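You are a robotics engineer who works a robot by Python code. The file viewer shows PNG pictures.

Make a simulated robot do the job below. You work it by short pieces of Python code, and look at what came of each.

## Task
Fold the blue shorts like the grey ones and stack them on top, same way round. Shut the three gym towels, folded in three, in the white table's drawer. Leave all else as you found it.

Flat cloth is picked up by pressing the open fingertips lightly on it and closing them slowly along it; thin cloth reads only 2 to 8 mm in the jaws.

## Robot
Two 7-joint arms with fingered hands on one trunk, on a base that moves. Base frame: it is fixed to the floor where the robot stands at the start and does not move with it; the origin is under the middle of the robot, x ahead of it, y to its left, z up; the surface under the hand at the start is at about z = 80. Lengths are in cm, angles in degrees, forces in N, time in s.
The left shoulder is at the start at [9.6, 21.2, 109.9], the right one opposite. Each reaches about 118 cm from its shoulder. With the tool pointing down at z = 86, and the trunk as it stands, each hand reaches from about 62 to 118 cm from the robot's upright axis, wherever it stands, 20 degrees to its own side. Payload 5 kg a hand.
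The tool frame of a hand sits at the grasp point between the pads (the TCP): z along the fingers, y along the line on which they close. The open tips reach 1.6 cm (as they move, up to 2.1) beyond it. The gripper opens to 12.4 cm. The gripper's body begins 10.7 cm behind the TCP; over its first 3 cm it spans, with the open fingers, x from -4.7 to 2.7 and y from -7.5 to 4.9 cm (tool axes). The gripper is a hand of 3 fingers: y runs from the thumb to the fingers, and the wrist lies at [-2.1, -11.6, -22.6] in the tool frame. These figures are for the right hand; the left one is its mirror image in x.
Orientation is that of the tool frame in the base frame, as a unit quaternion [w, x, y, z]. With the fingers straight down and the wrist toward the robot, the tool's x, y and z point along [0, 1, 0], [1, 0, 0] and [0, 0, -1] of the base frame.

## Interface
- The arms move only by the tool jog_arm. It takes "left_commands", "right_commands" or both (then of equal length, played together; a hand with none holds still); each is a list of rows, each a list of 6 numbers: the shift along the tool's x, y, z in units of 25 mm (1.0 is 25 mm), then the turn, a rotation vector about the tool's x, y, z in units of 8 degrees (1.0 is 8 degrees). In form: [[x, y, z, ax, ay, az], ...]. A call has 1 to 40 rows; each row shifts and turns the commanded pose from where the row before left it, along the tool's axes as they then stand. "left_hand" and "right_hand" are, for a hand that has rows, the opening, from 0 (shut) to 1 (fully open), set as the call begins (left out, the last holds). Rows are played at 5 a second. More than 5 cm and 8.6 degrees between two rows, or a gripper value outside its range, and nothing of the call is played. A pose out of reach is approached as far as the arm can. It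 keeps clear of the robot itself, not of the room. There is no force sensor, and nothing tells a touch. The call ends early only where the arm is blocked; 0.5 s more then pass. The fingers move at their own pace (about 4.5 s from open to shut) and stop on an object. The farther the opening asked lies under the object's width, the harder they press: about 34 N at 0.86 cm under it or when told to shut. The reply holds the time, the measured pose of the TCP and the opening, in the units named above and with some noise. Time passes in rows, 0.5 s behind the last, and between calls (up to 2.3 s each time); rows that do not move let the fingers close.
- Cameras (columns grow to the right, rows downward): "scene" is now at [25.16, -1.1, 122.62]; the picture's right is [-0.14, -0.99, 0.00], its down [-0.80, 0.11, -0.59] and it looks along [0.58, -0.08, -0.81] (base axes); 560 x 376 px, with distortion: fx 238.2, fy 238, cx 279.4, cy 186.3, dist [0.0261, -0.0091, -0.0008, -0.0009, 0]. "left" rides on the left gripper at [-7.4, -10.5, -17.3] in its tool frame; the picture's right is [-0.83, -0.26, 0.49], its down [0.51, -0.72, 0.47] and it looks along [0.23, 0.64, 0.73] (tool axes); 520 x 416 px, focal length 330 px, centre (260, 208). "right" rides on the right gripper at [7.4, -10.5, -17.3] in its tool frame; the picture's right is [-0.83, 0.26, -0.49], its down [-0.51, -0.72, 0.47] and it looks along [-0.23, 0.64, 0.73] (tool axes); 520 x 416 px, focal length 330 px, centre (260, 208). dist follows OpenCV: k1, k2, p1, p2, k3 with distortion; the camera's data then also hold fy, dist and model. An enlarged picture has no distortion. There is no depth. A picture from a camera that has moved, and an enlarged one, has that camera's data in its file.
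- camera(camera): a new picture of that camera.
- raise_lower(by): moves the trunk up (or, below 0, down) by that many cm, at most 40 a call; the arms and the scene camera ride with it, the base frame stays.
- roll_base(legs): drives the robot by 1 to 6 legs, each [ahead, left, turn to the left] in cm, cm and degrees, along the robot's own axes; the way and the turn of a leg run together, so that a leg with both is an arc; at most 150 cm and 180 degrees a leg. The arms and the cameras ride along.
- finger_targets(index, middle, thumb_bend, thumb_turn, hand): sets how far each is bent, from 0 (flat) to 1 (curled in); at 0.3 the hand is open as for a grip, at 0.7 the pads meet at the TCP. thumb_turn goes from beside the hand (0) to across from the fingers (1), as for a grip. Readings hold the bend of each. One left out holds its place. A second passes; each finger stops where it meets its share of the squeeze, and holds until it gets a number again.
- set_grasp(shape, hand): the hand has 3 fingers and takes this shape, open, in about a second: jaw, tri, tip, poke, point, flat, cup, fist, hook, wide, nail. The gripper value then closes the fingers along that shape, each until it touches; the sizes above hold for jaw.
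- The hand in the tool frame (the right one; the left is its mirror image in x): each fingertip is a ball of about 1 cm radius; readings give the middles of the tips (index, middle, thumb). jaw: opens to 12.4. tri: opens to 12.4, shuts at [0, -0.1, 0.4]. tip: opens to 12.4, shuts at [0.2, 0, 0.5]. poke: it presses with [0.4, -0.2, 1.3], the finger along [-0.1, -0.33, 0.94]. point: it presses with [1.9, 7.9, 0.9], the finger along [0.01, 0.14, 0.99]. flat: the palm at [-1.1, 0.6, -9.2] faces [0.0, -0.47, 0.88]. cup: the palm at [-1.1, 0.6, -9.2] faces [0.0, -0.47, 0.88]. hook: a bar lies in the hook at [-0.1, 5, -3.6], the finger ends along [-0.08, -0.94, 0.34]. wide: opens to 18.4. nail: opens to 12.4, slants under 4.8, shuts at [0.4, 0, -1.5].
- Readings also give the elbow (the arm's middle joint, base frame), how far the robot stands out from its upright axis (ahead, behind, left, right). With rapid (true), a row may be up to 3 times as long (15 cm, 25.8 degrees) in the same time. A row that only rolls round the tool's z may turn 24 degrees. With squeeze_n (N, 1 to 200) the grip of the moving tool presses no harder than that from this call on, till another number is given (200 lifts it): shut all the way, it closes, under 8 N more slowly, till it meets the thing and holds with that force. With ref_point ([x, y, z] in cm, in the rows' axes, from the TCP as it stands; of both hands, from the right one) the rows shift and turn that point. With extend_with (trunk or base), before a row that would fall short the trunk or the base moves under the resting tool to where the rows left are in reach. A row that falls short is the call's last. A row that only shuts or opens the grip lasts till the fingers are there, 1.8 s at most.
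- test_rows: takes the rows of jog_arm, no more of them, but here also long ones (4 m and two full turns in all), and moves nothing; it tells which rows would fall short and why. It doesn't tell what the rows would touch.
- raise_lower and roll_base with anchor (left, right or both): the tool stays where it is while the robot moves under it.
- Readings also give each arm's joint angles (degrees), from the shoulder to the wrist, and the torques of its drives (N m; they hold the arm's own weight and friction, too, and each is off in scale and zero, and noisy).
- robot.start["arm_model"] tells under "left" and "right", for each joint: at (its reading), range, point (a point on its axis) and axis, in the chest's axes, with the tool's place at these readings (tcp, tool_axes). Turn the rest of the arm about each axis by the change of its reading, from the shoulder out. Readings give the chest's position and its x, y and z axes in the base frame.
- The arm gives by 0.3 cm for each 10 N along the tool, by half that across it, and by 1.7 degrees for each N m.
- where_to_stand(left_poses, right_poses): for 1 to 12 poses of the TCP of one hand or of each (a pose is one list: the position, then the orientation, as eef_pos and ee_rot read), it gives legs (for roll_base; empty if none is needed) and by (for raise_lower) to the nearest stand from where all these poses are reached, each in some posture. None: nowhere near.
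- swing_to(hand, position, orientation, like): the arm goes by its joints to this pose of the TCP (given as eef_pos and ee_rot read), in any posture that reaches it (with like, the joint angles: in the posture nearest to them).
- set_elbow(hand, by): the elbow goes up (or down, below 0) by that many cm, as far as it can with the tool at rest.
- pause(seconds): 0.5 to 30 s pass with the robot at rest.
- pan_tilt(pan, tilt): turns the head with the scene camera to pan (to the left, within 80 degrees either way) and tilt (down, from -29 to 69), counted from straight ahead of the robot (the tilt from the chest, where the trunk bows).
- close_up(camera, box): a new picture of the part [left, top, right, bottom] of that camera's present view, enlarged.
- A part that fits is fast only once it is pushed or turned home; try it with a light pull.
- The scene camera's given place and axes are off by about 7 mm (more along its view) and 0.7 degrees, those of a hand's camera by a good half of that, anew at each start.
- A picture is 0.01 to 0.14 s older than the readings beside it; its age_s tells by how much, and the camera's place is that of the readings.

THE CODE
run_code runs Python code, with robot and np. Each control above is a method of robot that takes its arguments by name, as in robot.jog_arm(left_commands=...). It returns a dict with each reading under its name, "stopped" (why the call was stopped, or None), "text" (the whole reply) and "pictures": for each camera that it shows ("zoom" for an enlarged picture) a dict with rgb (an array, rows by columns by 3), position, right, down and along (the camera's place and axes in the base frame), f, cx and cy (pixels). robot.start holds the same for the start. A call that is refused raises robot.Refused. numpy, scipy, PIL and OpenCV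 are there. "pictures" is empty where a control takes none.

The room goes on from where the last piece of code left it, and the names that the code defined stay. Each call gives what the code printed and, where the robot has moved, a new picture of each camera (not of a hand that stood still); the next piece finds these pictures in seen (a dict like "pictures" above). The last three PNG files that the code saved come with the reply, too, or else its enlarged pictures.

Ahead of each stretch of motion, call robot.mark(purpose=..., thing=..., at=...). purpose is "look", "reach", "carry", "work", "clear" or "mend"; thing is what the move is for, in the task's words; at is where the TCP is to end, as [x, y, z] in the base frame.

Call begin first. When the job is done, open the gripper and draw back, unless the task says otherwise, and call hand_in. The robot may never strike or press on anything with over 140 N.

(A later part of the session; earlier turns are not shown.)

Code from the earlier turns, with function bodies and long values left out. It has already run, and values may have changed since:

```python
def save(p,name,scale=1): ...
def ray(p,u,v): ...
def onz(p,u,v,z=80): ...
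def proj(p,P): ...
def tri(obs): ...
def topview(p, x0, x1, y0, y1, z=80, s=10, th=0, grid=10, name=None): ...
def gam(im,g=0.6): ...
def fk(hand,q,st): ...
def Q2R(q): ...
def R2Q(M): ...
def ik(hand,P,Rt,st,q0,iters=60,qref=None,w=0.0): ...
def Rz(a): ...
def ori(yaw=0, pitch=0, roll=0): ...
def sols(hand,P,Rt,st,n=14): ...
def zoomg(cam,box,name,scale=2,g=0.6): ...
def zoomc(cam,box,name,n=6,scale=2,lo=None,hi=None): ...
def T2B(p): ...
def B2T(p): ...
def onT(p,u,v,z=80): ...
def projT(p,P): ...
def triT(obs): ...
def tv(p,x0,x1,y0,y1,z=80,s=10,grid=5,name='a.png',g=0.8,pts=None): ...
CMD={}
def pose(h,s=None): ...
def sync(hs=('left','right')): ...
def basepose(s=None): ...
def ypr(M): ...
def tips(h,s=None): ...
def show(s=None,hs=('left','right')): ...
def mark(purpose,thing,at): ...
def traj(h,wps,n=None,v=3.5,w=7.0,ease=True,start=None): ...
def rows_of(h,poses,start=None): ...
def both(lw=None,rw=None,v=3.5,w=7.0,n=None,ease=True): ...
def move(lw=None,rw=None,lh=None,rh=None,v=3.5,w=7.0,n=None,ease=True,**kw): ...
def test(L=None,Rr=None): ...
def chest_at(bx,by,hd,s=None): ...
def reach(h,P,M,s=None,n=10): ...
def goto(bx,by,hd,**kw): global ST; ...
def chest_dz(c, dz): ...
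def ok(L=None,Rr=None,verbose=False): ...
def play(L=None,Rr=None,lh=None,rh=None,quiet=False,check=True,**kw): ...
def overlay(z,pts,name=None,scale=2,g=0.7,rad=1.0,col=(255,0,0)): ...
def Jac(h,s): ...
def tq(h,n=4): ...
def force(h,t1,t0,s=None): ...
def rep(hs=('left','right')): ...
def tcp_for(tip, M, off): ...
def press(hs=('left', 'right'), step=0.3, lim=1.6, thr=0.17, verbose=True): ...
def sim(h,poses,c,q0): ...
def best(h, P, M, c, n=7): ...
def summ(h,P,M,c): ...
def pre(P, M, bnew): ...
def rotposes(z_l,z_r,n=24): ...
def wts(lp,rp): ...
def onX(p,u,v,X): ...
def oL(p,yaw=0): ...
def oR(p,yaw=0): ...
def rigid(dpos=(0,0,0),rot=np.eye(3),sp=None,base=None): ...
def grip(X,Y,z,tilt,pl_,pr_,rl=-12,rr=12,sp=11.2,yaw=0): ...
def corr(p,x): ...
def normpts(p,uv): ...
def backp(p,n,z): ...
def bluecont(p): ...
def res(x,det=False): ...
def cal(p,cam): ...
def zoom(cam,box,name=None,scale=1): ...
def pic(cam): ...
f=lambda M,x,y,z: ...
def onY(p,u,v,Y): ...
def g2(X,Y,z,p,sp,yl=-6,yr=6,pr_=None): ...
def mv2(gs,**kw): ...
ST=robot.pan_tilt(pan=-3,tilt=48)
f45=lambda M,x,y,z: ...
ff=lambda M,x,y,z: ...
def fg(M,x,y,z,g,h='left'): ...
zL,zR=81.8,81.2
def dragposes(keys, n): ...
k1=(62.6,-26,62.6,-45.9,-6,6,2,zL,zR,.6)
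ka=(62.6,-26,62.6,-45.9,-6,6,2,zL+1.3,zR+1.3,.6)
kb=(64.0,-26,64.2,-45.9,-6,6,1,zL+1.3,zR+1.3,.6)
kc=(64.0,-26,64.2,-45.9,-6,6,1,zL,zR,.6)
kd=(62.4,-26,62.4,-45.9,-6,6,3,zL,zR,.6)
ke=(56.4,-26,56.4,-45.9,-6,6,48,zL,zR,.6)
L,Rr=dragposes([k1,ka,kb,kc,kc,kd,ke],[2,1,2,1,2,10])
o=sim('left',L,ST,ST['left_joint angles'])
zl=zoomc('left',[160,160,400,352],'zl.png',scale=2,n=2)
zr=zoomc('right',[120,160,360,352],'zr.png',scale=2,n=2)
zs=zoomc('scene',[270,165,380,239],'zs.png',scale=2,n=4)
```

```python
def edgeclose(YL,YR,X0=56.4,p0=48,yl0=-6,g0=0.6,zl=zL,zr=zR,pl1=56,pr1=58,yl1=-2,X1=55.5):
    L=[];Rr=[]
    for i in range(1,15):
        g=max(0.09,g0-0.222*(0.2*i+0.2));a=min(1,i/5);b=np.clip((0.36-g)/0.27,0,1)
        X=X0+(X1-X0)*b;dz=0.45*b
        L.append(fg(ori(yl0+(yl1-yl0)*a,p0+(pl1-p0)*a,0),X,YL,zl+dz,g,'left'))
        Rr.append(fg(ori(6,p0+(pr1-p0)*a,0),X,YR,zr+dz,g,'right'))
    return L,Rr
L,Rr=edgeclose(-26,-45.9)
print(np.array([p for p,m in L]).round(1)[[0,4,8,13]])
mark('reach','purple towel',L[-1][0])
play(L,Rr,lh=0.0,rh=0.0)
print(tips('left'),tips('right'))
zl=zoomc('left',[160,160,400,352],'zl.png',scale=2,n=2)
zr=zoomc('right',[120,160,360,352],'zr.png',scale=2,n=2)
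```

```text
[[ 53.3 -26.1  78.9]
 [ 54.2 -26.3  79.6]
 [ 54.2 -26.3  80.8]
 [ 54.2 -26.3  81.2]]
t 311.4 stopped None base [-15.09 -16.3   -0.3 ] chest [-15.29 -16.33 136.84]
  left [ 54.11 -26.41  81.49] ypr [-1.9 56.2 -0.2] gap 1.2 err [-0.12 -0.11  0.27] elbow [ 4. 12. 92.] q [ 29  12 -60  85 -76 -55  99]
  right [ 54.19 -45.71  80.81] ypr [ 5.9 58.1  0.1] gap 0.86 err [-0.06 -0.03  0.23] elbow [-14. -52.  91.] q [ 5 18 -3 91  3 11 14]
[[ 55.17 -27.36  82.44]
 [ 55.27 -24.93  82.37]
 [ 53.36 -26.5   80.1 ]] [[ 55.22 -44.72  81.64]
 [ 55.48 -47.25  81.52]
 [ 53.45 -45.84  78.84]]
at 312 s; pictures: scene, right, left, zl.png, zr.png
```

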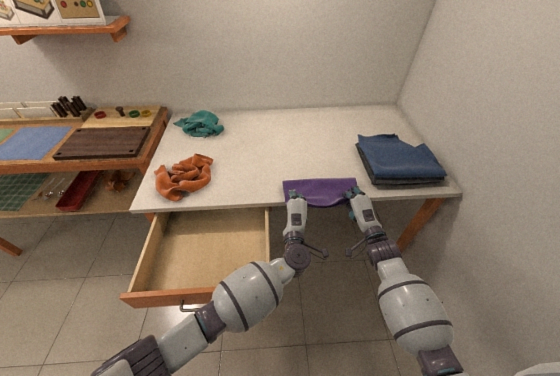

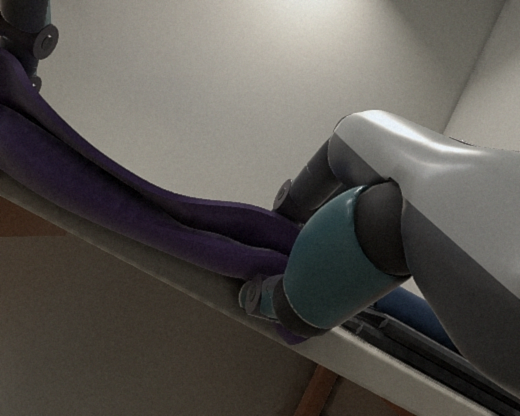

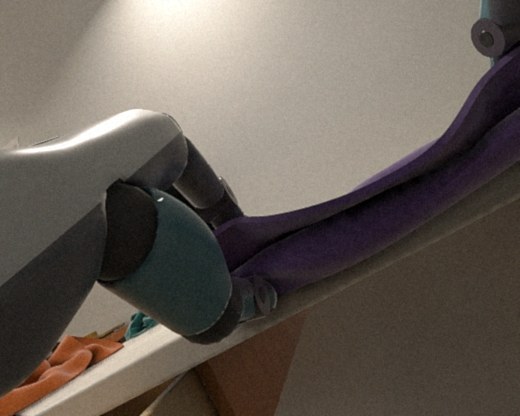

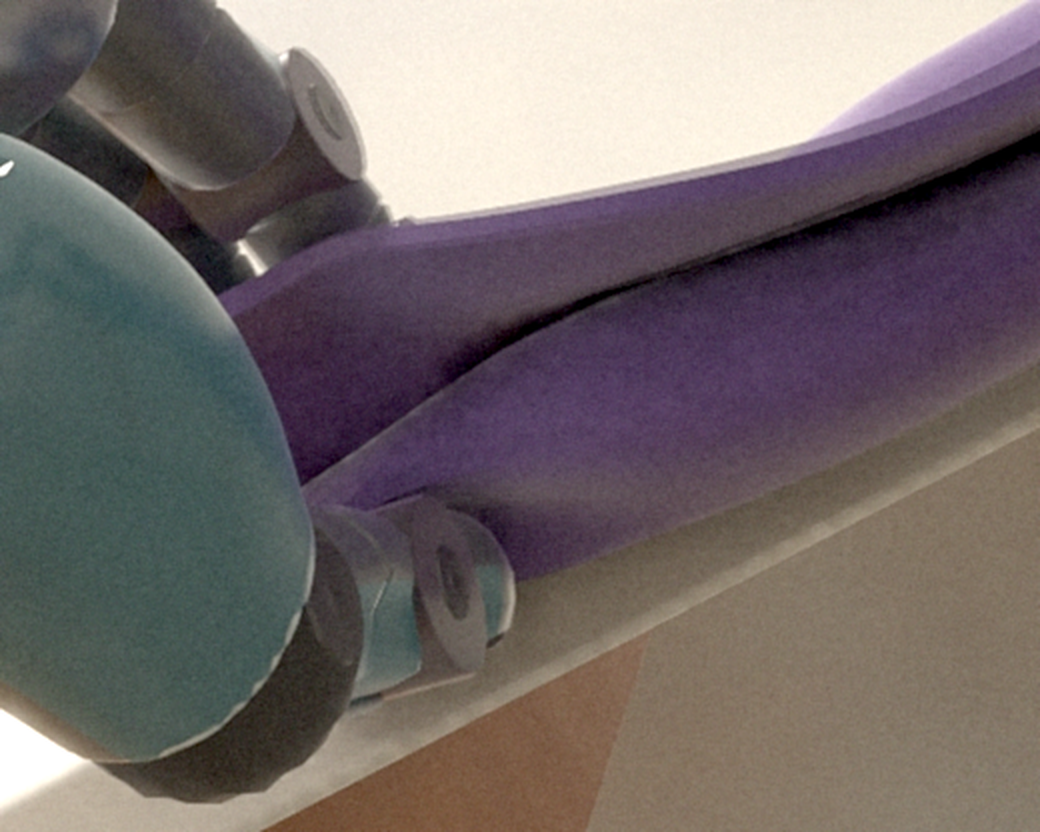

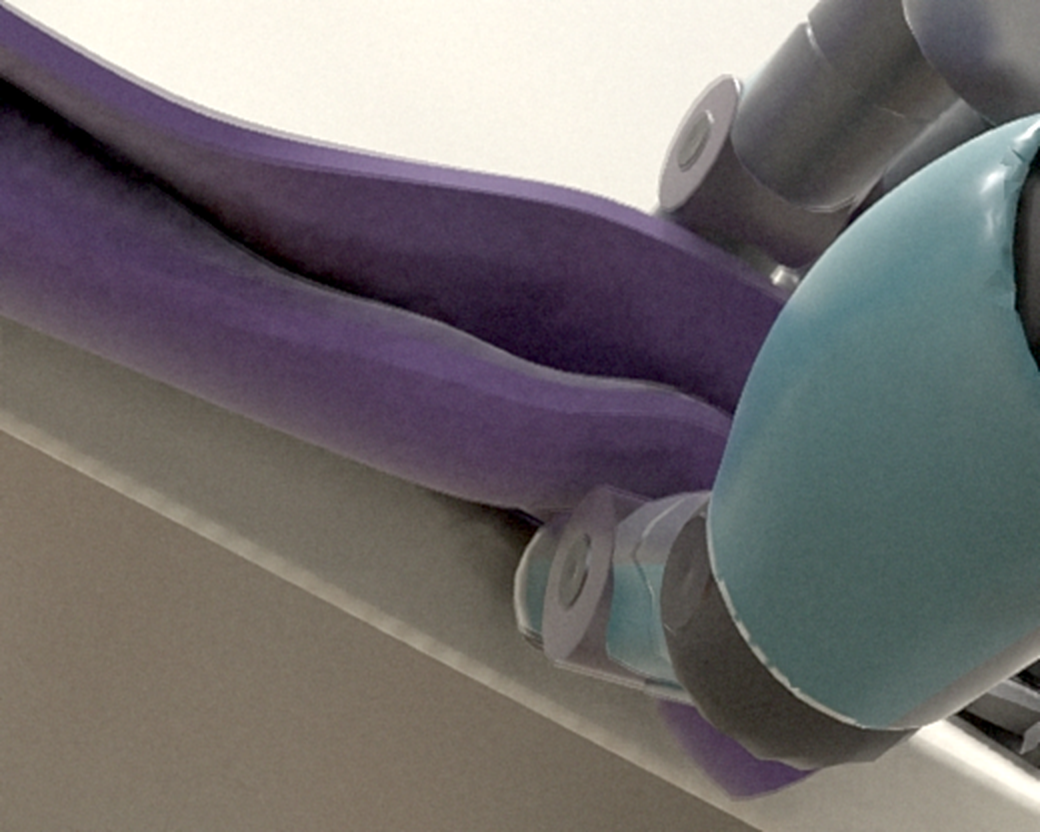

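```python
def pk(X,Y,z,p,sp=19.4,yl=-2,yr=6,dzl=0.3): return ([X,Y+sp/2,z+dzl],ori(yl,p,0)),([X,Y-sp/2,z-dzl],ori(yr,p,0))
gs=[pk(53.6,-35.8,86.5,54),pk(51.5,-30,92.5,49),pk(49,-12,92.5,46),pk(48.5,6.4,87,45)]
L,Rr=both([a for a,b in gs],[b for a,b in gs],v=3.2)
for h,s in (('left',L),('right',Rr)):
    o=sim(h,s,ST,ST[h+'_joint angles']);print([x[0].round() for x in o[::5]],o[-1][2][3:].round())
mark('carry','purple towel',(48.5,16,87))
play(L,Rr)
zs=zoomc('scene',[120,165,300,286],'zs.png',scale=2,n=3)
```

```text
[array([ 29.,  13., -59.,  86., -75., -54.,  98.]), array([ 27.,  21., -53., 109., -51., -57.,  74.]), array([ 22.,  39., -46., 119., -43., -52.,  78.]), array([ 13.,  54., -37., 115., -46., -40.,  95.])] [[-10.  43. 108.]
 [  1.  37. 102.]
 [ 24.  19.  95.]
 [ 30.  19.  94.]]
[array([ 5., 18., -3., 92.,  3., 10., 14.]), array([  3.,  17.,  -4., 114.,   2., -19.,  14.]), array([  2.,  -1., -11., 117., -12., -26.,   9.]), array([ -1., -21., -15., 107., -28., -17.,   5.])] [[-18. -20.  92.]
 [ -4. -15.  91.]
 [ 25.  -8.  94.]
 [ 30.  -7.  94.]]
t 317.4 stopped None base [-15.09 -16.3   -0.3 ] chest [-15.19 -16.33 136.84]
  left [48.44 15.97 87.32] ypr [-2.1 45.1 -0.1] gap 0.26 err [-0.06 -0.13  0.02] elbow [-10.  44. 108.] q [ 11  57 -36 112 -51 -37 103]
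  right [48.5  -3.25 86.82] ypr [ 5.9 45.3  0. ] gap 0.0 err [0.   0.05 0.12] elbow [ -5. -41.  89.] q [ 18   7 -47 101 -58 -46  66]
at 318 s; pictures: scene, right, left, zs.png
```

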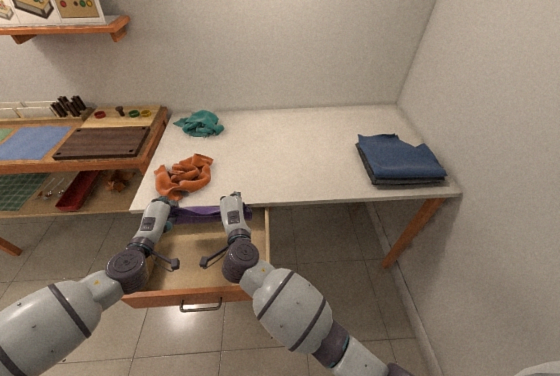

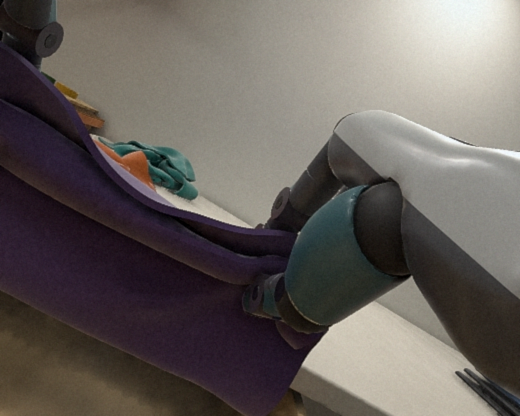

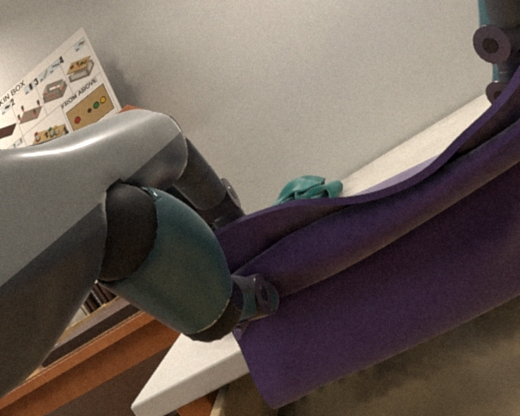

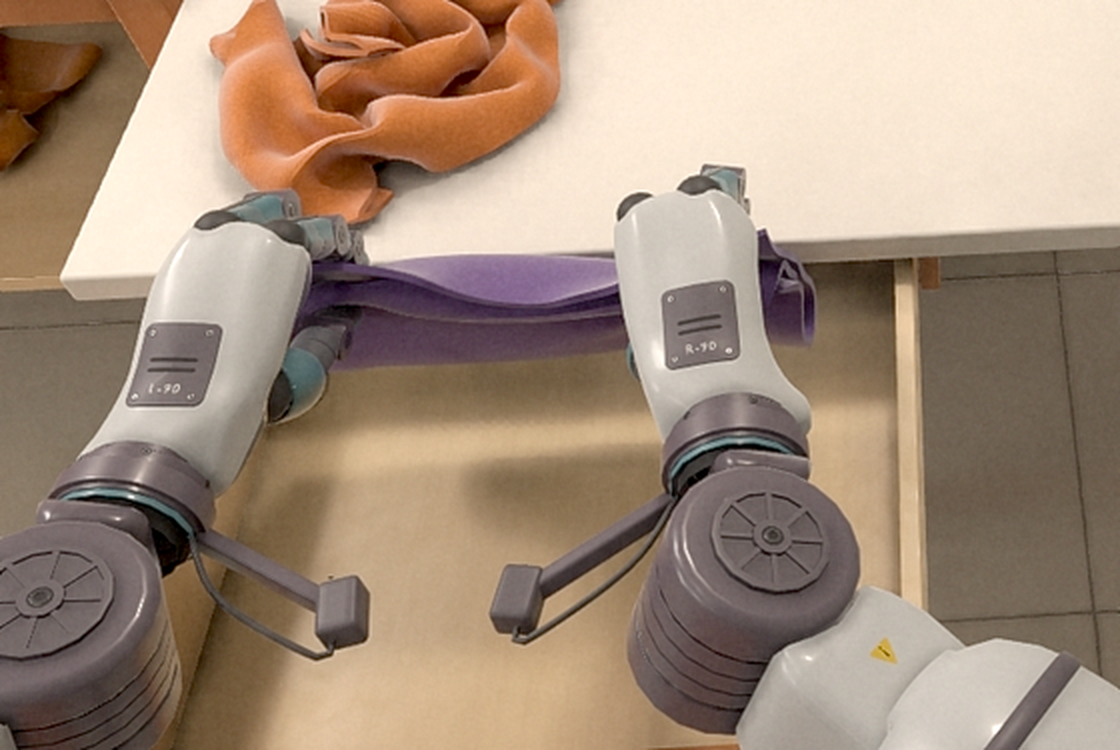

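```python
pl=pic('left');pr=pic('right')
print(triT([(pr,272,414),(zs,808/2,344/2)]))
print([onY(pl,270,408,Y).round(1) for Y in (19.5,20.5,21.5)])
print(tips('left'),tips('right'))
# clearance of wrist / camera over the drawer front for candidate end poses
for X,z,p in [(49,80,42),(46,76,35),(42,73,28),(40,72.3,25),(36,73,22)]:
    M=ori(0,p,0);P=np.array([X,0,z]);print((X,z,p),'wrist',(P+M@[0,-11.6,-22.6]).round(1),'cam',(P+M@[0,-10.5,-17.3]).round(1),'thumb base',(P+M@[0,-7.5,-10.7]).round(1),'knuckle',(P+M@[0,5.5,-4.8]).round(1),(P+M@[0,4.9,-10.7]).round(1))
```

```text
(array([48.63, -9.02, 78.89]), array([0.08, 0.08]))
[array([47.4, 19.5, 79.6]), array([49.2, 20.5, 78.4]), array([51.1, 21.5, 77.2])]
[[49.48 15.38 87.72]
 [49.47 17.51 87.62]
 [47.57 15.97 86.  ]] [[49.21 -2.12 86.76]
 [49.43 -5.05 86.77]
 [47.51 -3.61 85.15]]
(49, 80, 42) wrist [25.3  0.  89. ] cam [29.6  0.  85.8] thumb base [36.3  0.  82.9] knuckle [49.9  0.  87.2] [45.5  0.  91.2]
(46, 76, 35) wrist [23.5  0.  87.9] cam [27.5  0.  84.1] thumb base [33.7  0.  80.5] knuckle [47.8  0.  83.1] [43.9  0.  87.6]
(42, 73, 28) wrist [21.1  0.  87.5] cam [24.6  0.  83.3] thumb base [30.4  0.  78.9] knuckle [44.6  0.  79.8] [41.3  0.  84.7]
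(40, 72.3, 25) wrist [19.9  0.  87.9] cam [23.2  0.  83.5] thumb base [28.7  0.  78.8] knuckle [43.  0. 79.] [39.9  0.  84.1]
(36, 73, 22) wrist [16.8  0.  89.6] cam [19.8  0.  85.1] thumb base [25.   0.  80.1] knuckle [39.3  0.  79.5] [36.5  0.  84.8]
at 318 s; pictures: none, as the robot has not moved
```

```python
gs=[pk(50.8,6.4,82,45),pk(51.3,6.4,77.6,41),pk(48.8,6.4,74.6,35),pk(45.8,6.4,72.8,30),pk(43.3,6.4,72.1,28)]
mark('carry','purple towel',gs[-1][0][0])
mv2(gs,v=1.7,w=4)
zs=zoomc('scene',[120,185,300,306],'zs.png',scale=2,n=3)
```

```text
t 321.1 stopped None base [-15.09 -16.3   -0.3 ] chest [-15.22 -16.34 136.84]
  left [43.25 15.9  72.48] ypr [-2.  28.4 -0.4] gap 0.2 err [-0.05 -0.2   0.08] elbow [ -9.  42. 107.] q [ 12  54 -44 103 -39 -34  96]
  right [43.28 -3.27 71.97] ypr [ 5.6 28.3  0.3] gap 0.0 err [-0.02  0.03  0.17] elbow [ -7. -40.  89.] q [ 15   6 -48  93 -47 -48  64]
at 321 s; pictures: scene, right, left, zs.png
```

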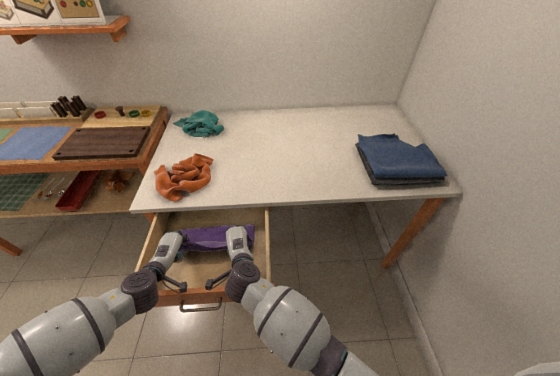

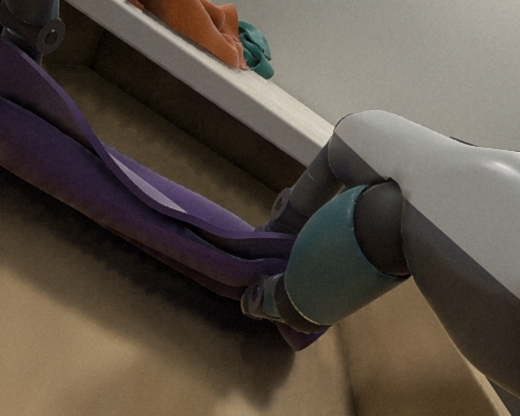

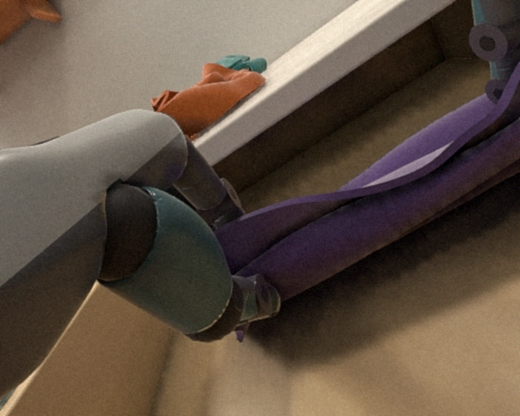

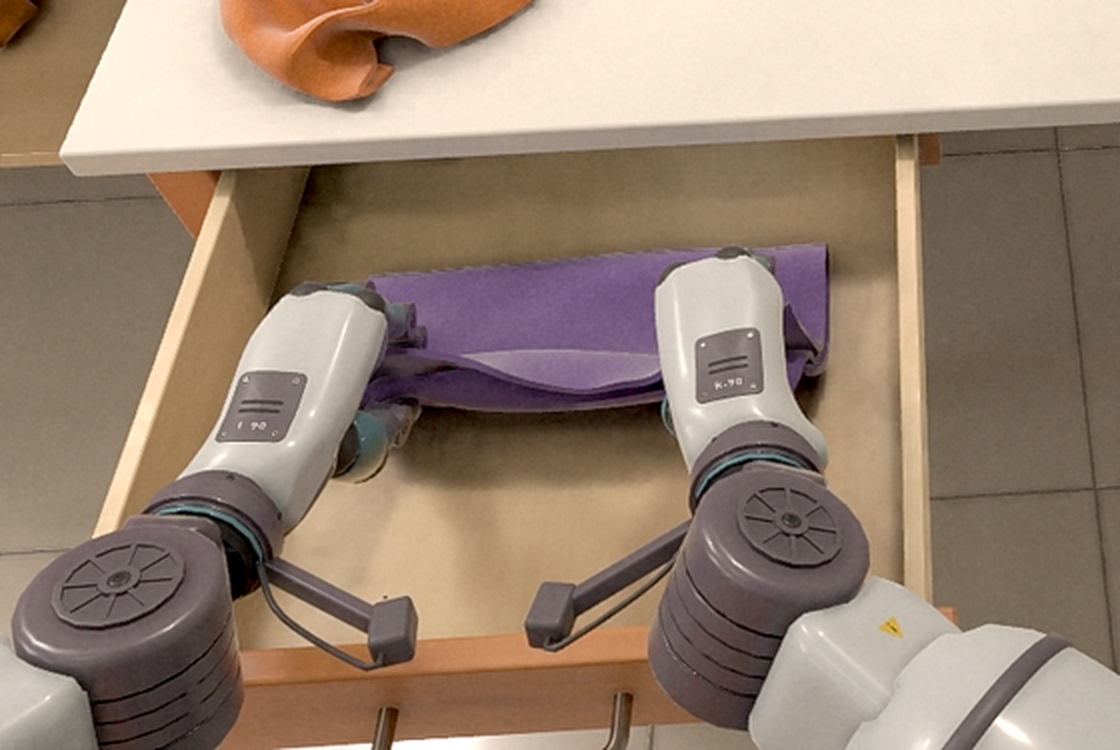

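```python
gs=[pk(42.6,6.4,72.2,26),pk(40,6.4,72.4,21),pk(37.3,6.4,73.2,15),pk(36.3,6.4,76.5,14),pk(38,6.4,85,14)]
L,Rr=both([a for a,b in gs],[b for a,b in gs],v=1.6,w=4)
mark('clear','purple towel',gs[-1][0][0])
play([CMD['left']]*4+L,[CMD['right']]*4+Rr,lh=0.38,rh=0.38)
zs=zoomc('scene',[120,185,300,306],'zs.png',scale=2,n=3)
```

```text
t 325.7 stopped None base [-15.09 -16.3   -0.3 ] chest [-15.19 -16.35 136.83]
  left [37.89 15.98 85.28] ypr [-2.  14.1 -0.2] gap 4.96 err [-0.11 -0.12 -0.02] elbow [ -7.  49. 120.] q [ 23  72 -50 125   0 -48  77]
  right [38.01 -3.34 84.76] ypr [ 5.9 14.3  0.2] gap 4.83 err [ 0.01 -0.04  0.06] elbow [ -4. -41.  89.] q [ 19   7 -50 113 -24 -76  44]
at 326 s; pictures: scene, right, left, zs.png
```

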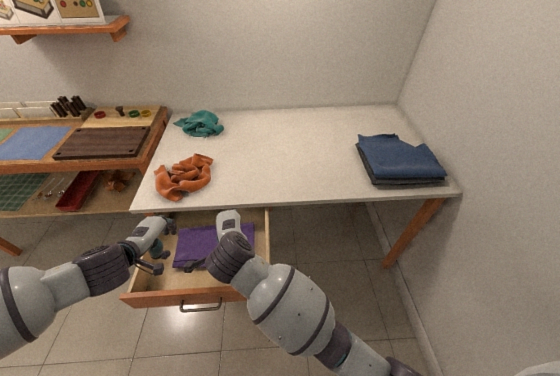

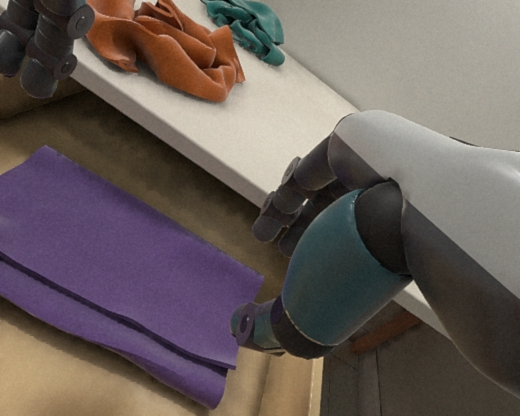

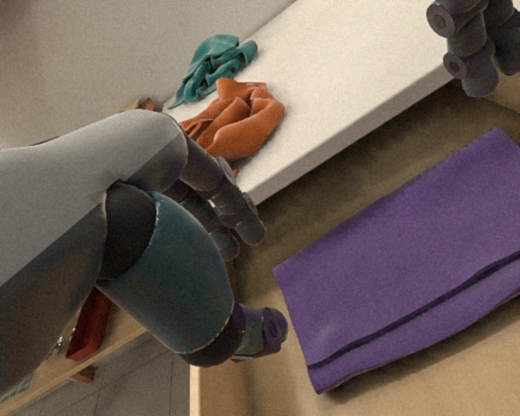

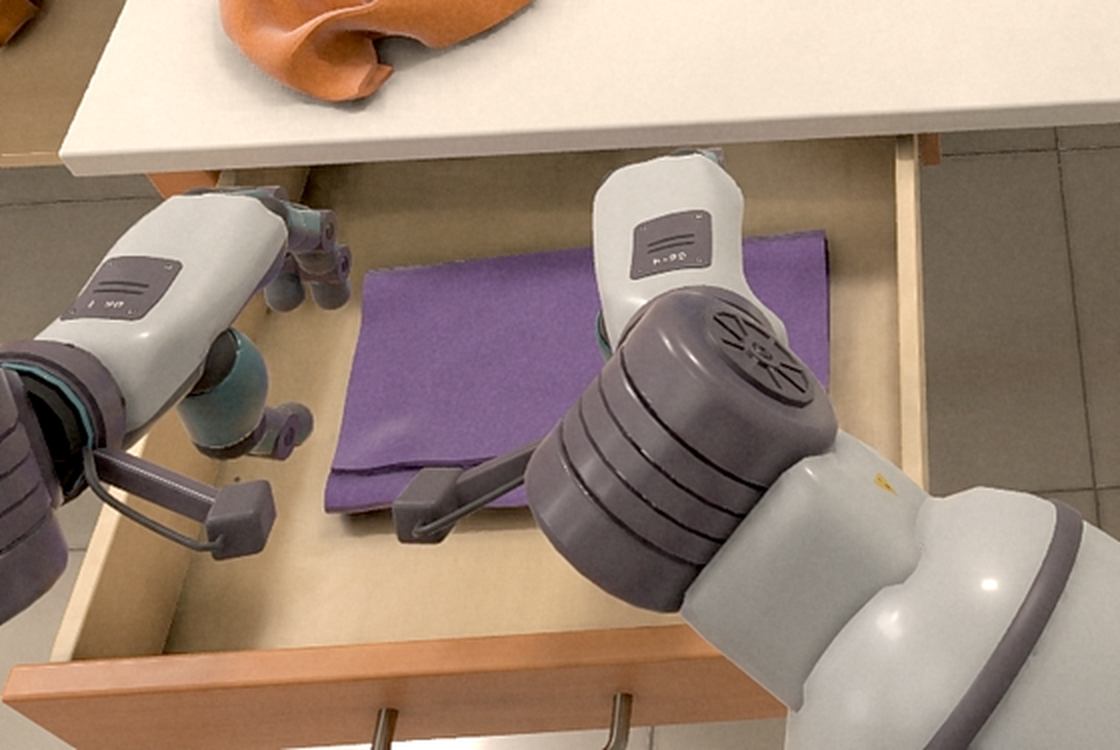

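```python
pl=pic('left');pr=pic('right')
print('far L',triT([(pl,273,269),(pr,47,146),(zs,365/2,271/2)]))
print('far R',triT([(pl,500,128),(pr,263,277),(zs,826/2,231/2)]))
print('near L',triT([(pl,319,394),(zs,326/2,513/2)]))
print('front',onT(zs,3/2,700/2,77.6).round(1))
o1=zoomc('scene',[145,143,230,208],'o1.png',scale=2,n=8)
o2=zoomc('left',[175,70,300,170],'o2.png',scale=2,n=6)
o3=zoomc('right',[80,0,250,136],'o3.png',scale=2,n=6)
```

```text
far L (array([52.32, 20.57, 70.48]), array([0.22, 0.39, 0.18]))
far R (array([53.06, -9.26, 70.87]), array([0.29, 0.39, 0.11]))
near L (array([36.61, 19.47, 70.01]), array([0.19, 0.19]))
front [24.5 29.6 77.6]
at 326 s; pictures: o1.png, o2.png, o3.png
```

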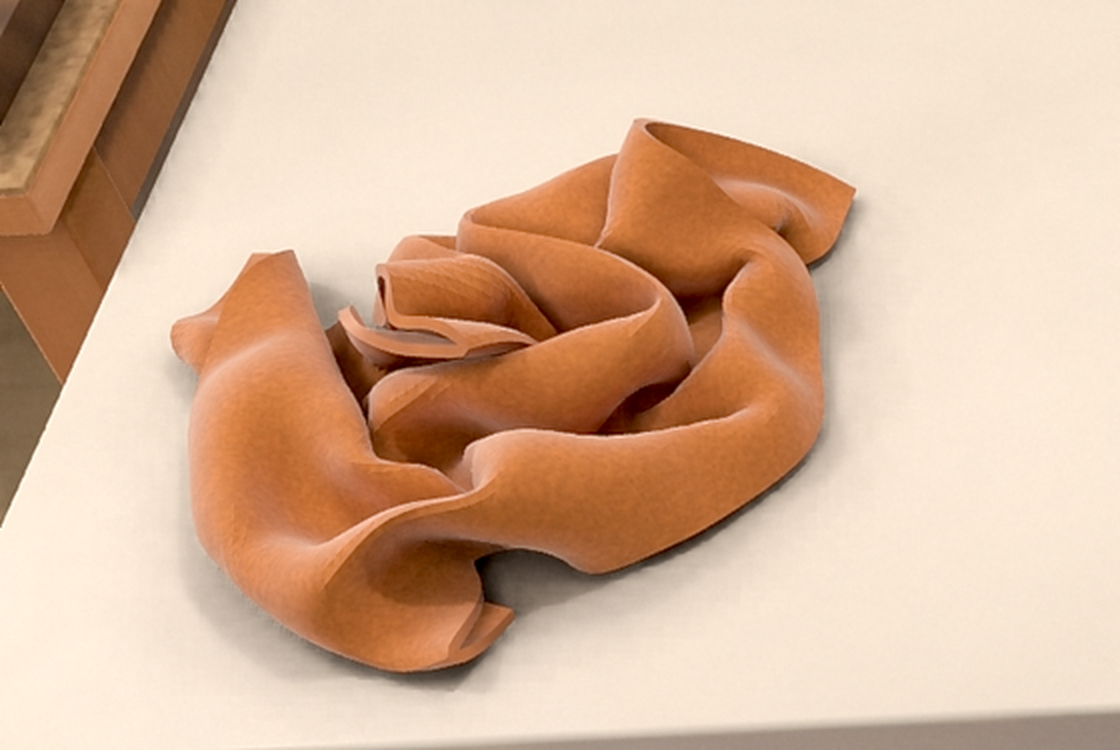

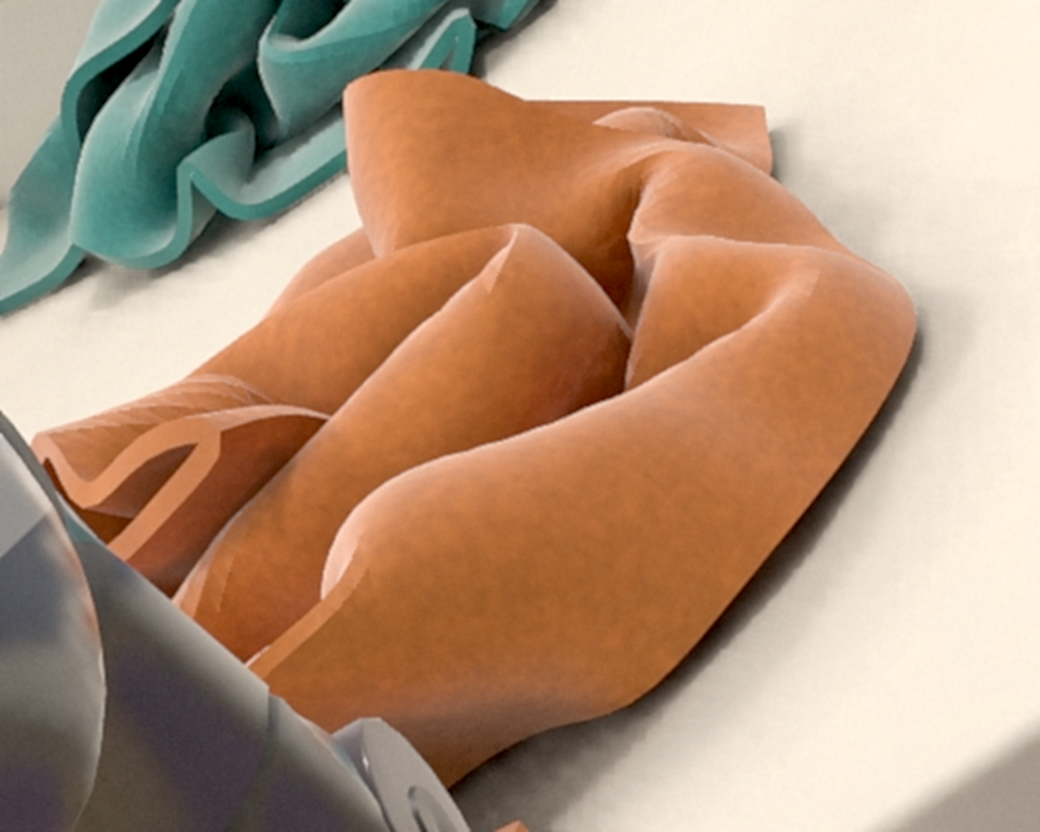

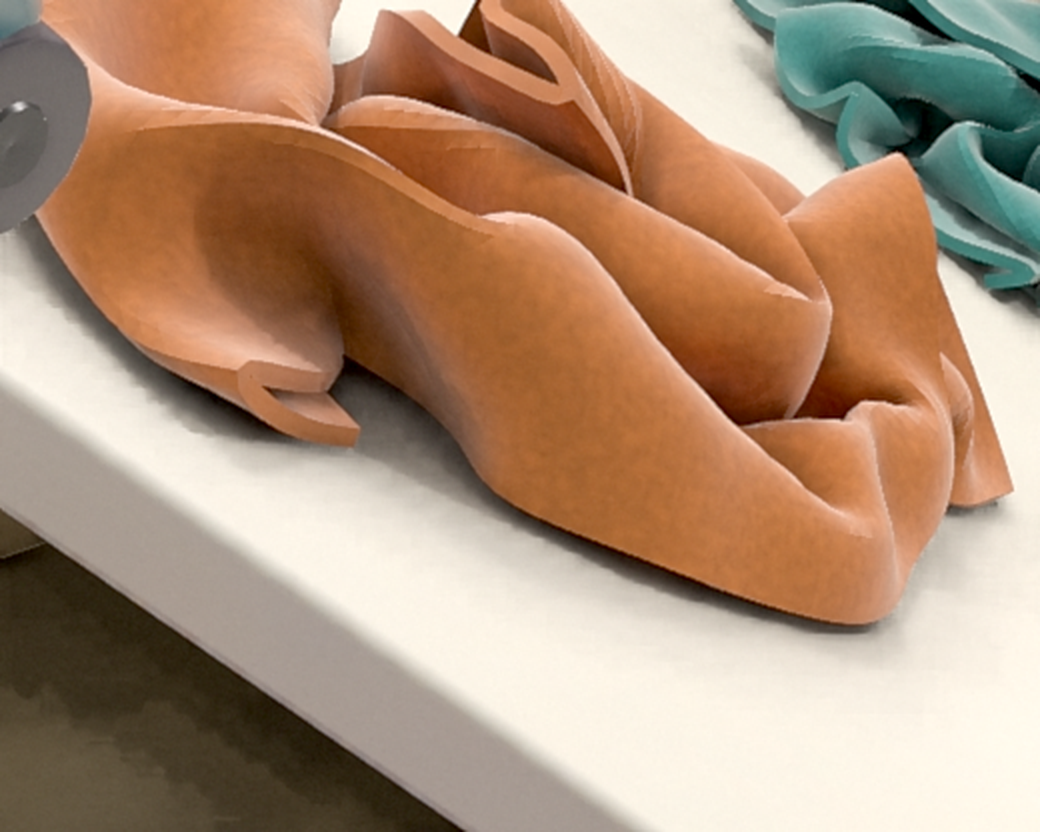

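```python
ps=pic('scene');print(B2T(ps['position']).round(1),B2T(ps['along']).round(2))
for z in (0,30,72): print(z,onT(ps,280,375,z).round(1),onT(ps,180,375,z).round(1))
print('A',triT([(o1,856/2,190/2),(o2,765/2,106/2),(o3,1012/2,490/2)]))
print('loop',triT([(o1,640/2,120/2),(o3,900/2,155/2)]), triT([(o1,636/2,122/2),(o2,345/2,90/2)]))
print('B',triT([(o1,513/2,612/2),(o3,359/2,428/2)]))
print('D?',triT([(o1,350/2,308/2),(o3,380/2,10/2)]))
print('below A',triT([(o1,835/2,243/2),(o2,772/2,160/2)]))
print('bump',triT([(o1,750/2,185/2),(o2,640/2,108/2)]))
print('ridge',triT([(o1,770/2,232/2),(o2,680/2,140/2)]))
```

```text
[ -2.2 -17.2 152.6] [ 0.67 -0.04 -0.74]
0 [  9.  -16.5   0. ] [12.5 33.5  0. ]
30 [  6.8 -16.6  30. ] [ 9.7 23.5 30. ]
72 [  3.7 -16.8  72. ] [ 5.6  9.6 72. ]
A (array([82.29,  8.55, 80.49]), array([0.34, 0.16, 0.38]))
loop (array([80.08, 15.15, 86.31]), array([0.4, 0.4])) (array([79.78, 14.98, 86.5 ]), array([0.2, 0.2]))
B (array([61.16, 17.8 , 80.31]), array([0.31, 0.31]))
D? (array([73.75, 25.59, 83.22]), array([0.56, 0.56]))
below A (array([79.14,  8.81, 80.57]), array([0.2, 0.2]))
bump (array([79.31, 10.92, 83.24]), array([0.37, 0.37]))
ridge (array([77.38, 10.31, 82.69]), array([0.07, 0.07]))
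at 326 s; pictures: none, as the robot has not moved
```

```python
BO=(-3,-14,3)
c=chest_at(*BO)
for h,P,M in [('right',(81,11,82.5),ori(45,0,0)),('right',(81,11,82.5),ori(60,0,0)),('right',(81,11,82.5),ori(20,0,0)),('right',(78,-25,138),ori(10,20,0)),('right',(78,-25,138),ori(10,0,0)),('right',(72,-25,140),ori(10,30,0))]:
    print(h,P,summ(h,np.array(P,float),M,c))
Pl,Ml=pre((60,24,99),ori(-15,12,0),BO);Pr,Mr=pre((76,3,95),ori(35,0,0),BO)
lw=[((42,19,92),ori(-8,14,0)),(Pl,Ml)];rw=[((45,-3,92),ori(12,10,0)),(Pr,Mr)]
L,Rr=both(lw,rw,v=3.5)
for h,s in (('left',L),('right',Rr)):
    o=sim(h,s,ST,ST[h+'_joint angles']);print([x[0].round() for x in o[::4]],o[-1][2][3:].round())
print(ok(L,Rr,True))
```

```text
right (81, 11, 82.5) [ 37. -23. 109.]..[ 39. -25. 111.] q[ 64  -7 -48  42  39 -50  -8]
right (81, 11, 82.5) [ 39. -22. 112.]..[ 40. -24. 113.] q[ 68  -8 -49  33  56 -50 -33]
right (81, 11, 82.5) [ 34. -20. 107.]..[ 37. -24. 108.] q[ 60  -9 -45  47  12 -56  26]
right (78, -25, 138) [ 43. -41. 116.]..[ 42. -54. 122.] q[ 75  24 -25 103  30 -96  25]
right (78, -25, 138) [ 46. -45. 125.]..[ 45. -52. 130.] q[  85   22  -30   88   40 -109   24]
right (72, -25, 140) [ 41. -41. 112.]..[ 39. -57. 120.] q[ 70  27 -23 117  27 -95  29]
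[array([ 24.,  72., -50., 125.,   1., -47.,  77.]), array([ 33.,  77., -50., 123.,  19., -39.,  62.]), array([ 48.,  74., -53., 116.,  46., -39.,  35.])] [[ -1.  50. 125.]
 [ 12.  44. 122.]
 [ 35.  25. 119.]
 [ 39.  24. 115.]]
[array([ 21.,   7., -49., 114., -22., -78.,  43.]), array([ 36.,   4., -42., 106.,  -0., -82.,  28.]), array([ 53.,   2., -37.,  80.,  22., -76.,   9.])] [[ 22. -37. 104.]
 [ 34. -29. 106.]
 [ 56. -12. 118.]
 [ 59. -10. 113.]]
every row is in reach
True
at 326 s; pictures: scene
```

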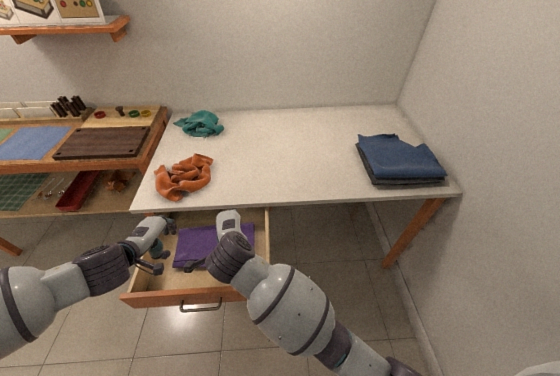

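```python
BO=(-3,-14,7)
Pl,Ml=pre((63,29,96),ori(-8,15,0),BO);Pr,Mr=pre((77,2,95),ori(35,0,0),BO)
lw=[((42,18,91),ori(-8,16,0)),(Pl,Ml)];rw=[((45,-4,92),ori(12,10,0)),(Pr,Mr)]
mark('reach','orange towel',(77,2,95))
move(lw,rw,rh=0.45,v=3.5)
goto(*BO)
```

```text
t 328.9 stopped None base [-15.09 -16.3   -0.3 ] chest [-15.26 -16.35 136.9 ]
  left [55.78 17.88 96.05] ypr [-15.4  15.1   0.1] gap 4.96 err [-0.06 -0.09  0.05] elbow [  3.  47. 121.] q [ 51  67 -56 107  41 -36  36]
  right [ 66.29 -10.65  95.04] ypr [27.6 -0.1  0.1] gap 5.41 err [-0.   -0.05  0.04] elbow [ 23. -44. 106.] q [ 58  11 -44  79  31 -72  14]
t 330.8 stopped None base [ -2.68 -14.08   6.8 ] chest [ -3.04 -14.1  136.91]
  left [63.23 28.65 96.13] ypr [-8.2 15.   0. ] gap 4.96 err [0. 0. 0.] elbow [  7.  51. 121.] q [ 51  67 -56 107  41 -36  36]
  right [77.29  1.6  95.05] ypr [34.6 -0.2  0.1] gap 5.41 err [0. 0. 0.] elbow [ 39. -37. 106.] q [ 58  11 -44  79  31 -72  14]
at 331 s; pictures: scene, right, left
```

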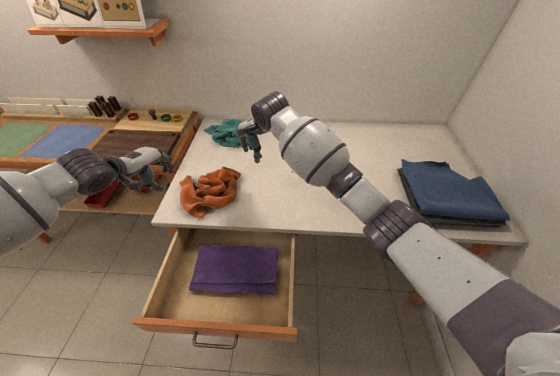

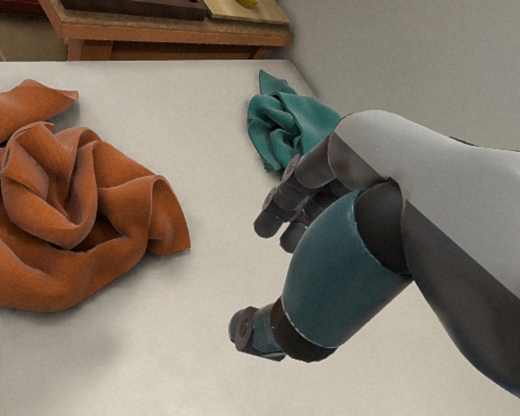

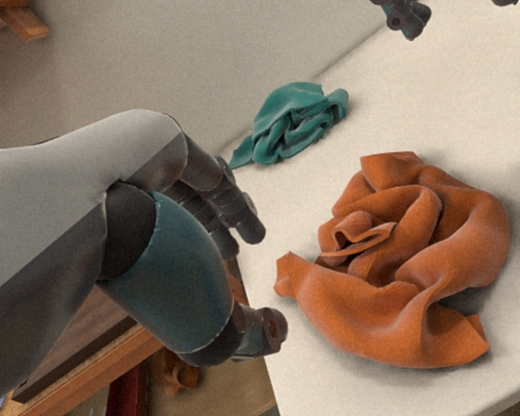

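```python
o4=zoomc('right',[0,70,240,262],'o1.png',scale=2,n=5)
o5=zoomc('left',[260,145,520,375],'o2.png',scale=2,n=5)
o6=zoomc('scene',[172,158,252,222],'o3.png',scale=2,n=8)
```

```text
at 331 s; pictures: o1.png, o2.png, o3.png
```

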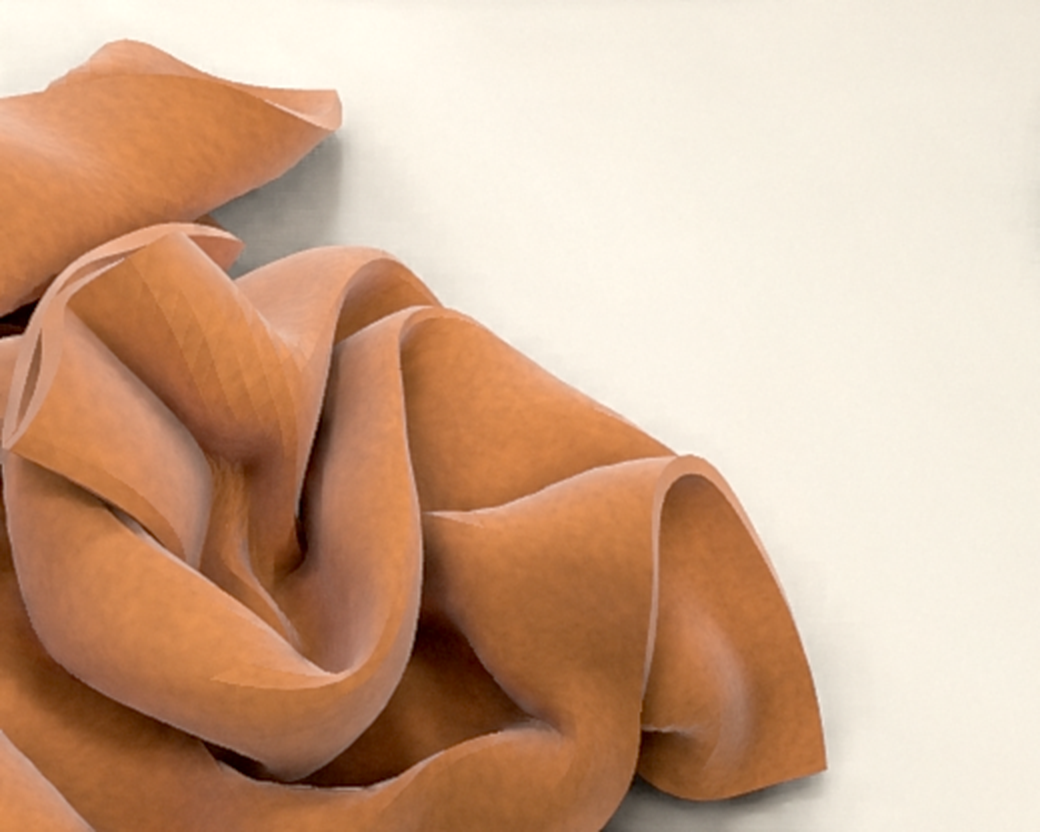

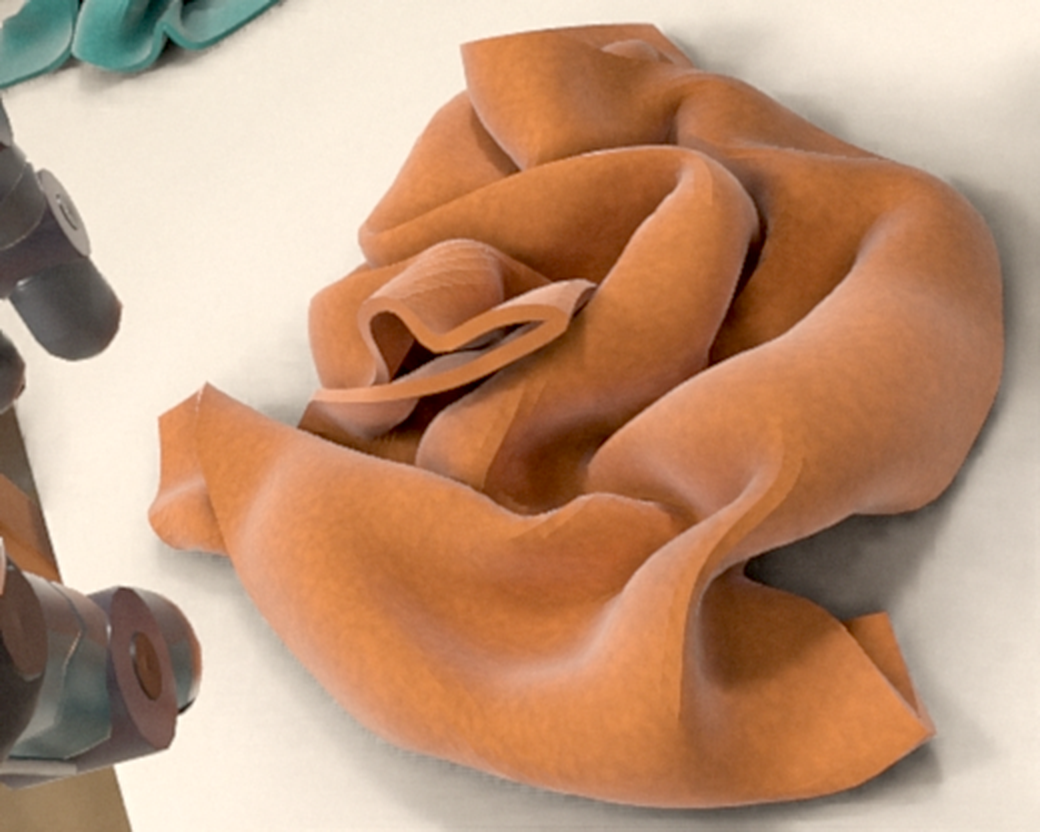

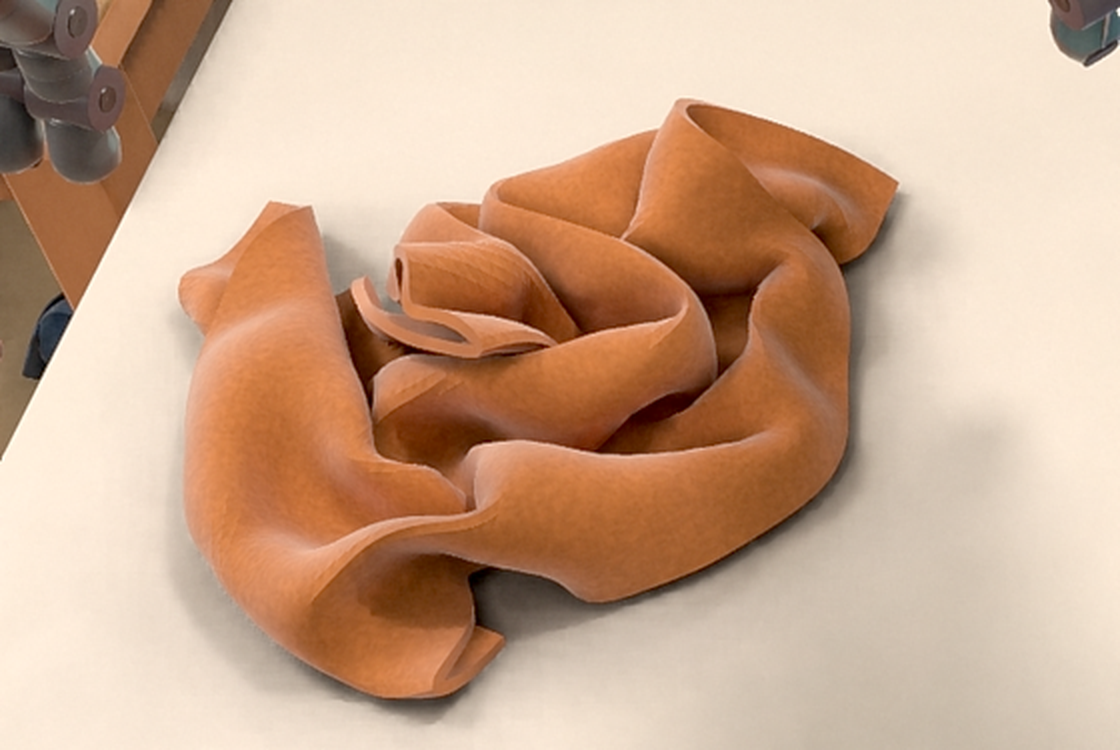

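```python
def curve3(pa,A,pb,B,sc=2):
    # match points of polyline A (picture pa) to polyline B (picture pb)
    B=np.array(B,float);s=np.linspace(0,len(B)-1,120);Bd=np.c_[np.interp(s,range(len(B)),B[:,0]),np.interp(s,range(len(B)),B[:,1])]
    for a in A:
        rs=[triT([(pa,a[0]/sc,a[1]/sc),(pb,b[0]/sc,b[1]/sc)]) for b in Bd];i=int(np.argmin([r[1][0] for r in rs]))
        print(a,'->',Bd[i].round(),rs[i][0].round(1),rs[i][1][0])
curve3(o4,[(827,768),(815,690),(790,610),(755,535),(720,478),(690,458)],o6,[(898,182),(850,152),(800,133),(750,117),(700,103),(682,100)])
print('A',triT([(o4,827/2,768/2),(o6,898/2,182/2),(o5,654/2,24/2)]))
print('loop',triT([(o4,685/2,458/2),(o6,682/2,101/2),(o5,462/2,46/2)]))
print('crease',triT([(o4,650/2,730/2),(o6,815/2,228/2)]))
print('short edge',onT(o4,710/2,800/2,80.3).round(1),onT(o6,865/2,255/2,80.3).round(1))
print('bump',triT([(o4,735/2,680/2),(o6,805/2,180/2),(o5,630/2,42/2)]))
print('D',triT([(o4,243/2,245/2),(o5,315/2,397/2),(o6,356/2,280/2)]))
print('ridge',triT([(o4,655/2,600/2),(o6,745/2,165/2)]))
```

```text
(827, 768) -> [884. 173.] [81.   8.3 82.1] 0.01
(815, 690) -> [835. 146.] [81.1 10.  83.2] 0.01
(790, 610) -> [782. 127.] [81.2 11.8 84. ] 0.01
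(755, 535) -> [730. 111.] [80.7 13.4 85.2] 0.02
(720, 478) -> [688. 101.] [80.1 14.6 86.2] 0.01
(690, 458) -> [682. 100.] [78.9 14.4 87.5] 0.17
A (array([81.64,  8.37, 81.14]), array([0.24, 0.31, 0.22]))
loop (array([79.61, 14.94, 86.69]), array([0.27, 0.36, 0.31]))
crease (array([77.1 , 10.27, 83.22]), array([0.3, 0.3]))
short edge [78.8  9.2 80.3] [78.6  8.9 80.3]
bump (array([79.12, 10.67, 83.6 ]), array([0.19, 0.08, 0.12]))
D (array([74.64, 25.5 , 82.6 ]), array([0.17, 0.23, 0.28]))
ridge (array([77.41, 12.21, 85.91]), array([0.18, 0.18]))
at 331 s; pictures: none, as the robot has not moved
```

```python
M=ori(20,0,0)
rw=[((79.2,12,91.5),ori(22,0,0)),((79.3,13.5,88),M),((79.3,13.5,84.0),M)]
mark('reach','orange towel',rw[-1][0])
move(None,rw,v=2.6)
if not ST['stopped']:
    play(None,[CMD['right']]*9,rh=0.0)
print(tips('right'))
```

```text
t 333.8 stopped None base [ -2.68 -14.08   6.8 ] chest [ -2.96 -14.1  136.91]
  right [79.33 13.59 84.06] ypr [19.9  0.   0.2] gap 5.41 err [0.03 0.09 0.06] elbow [ 40. -26. 110.] q [ 64  -2 -60  54  21 -59  39]
t 336.5 stopped None base [ -2.68 -14.08   6.8 ] chest [ -2.96 -14.11 136.91]
  right [79.33 13.58 84.07] ypr [19.9  0.   0.2] gap 0.0 err [0.03 0.08 0.07] elbow [ 40. -26. 110.] q [ 64  -2 -60  54  21 -59  39]
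[[79.36 14.55 83.5 ]
 [79.94 12.81 83.52]
 [77.78 13.32 83.56]]
at 337 s; pictures: scene, right
```

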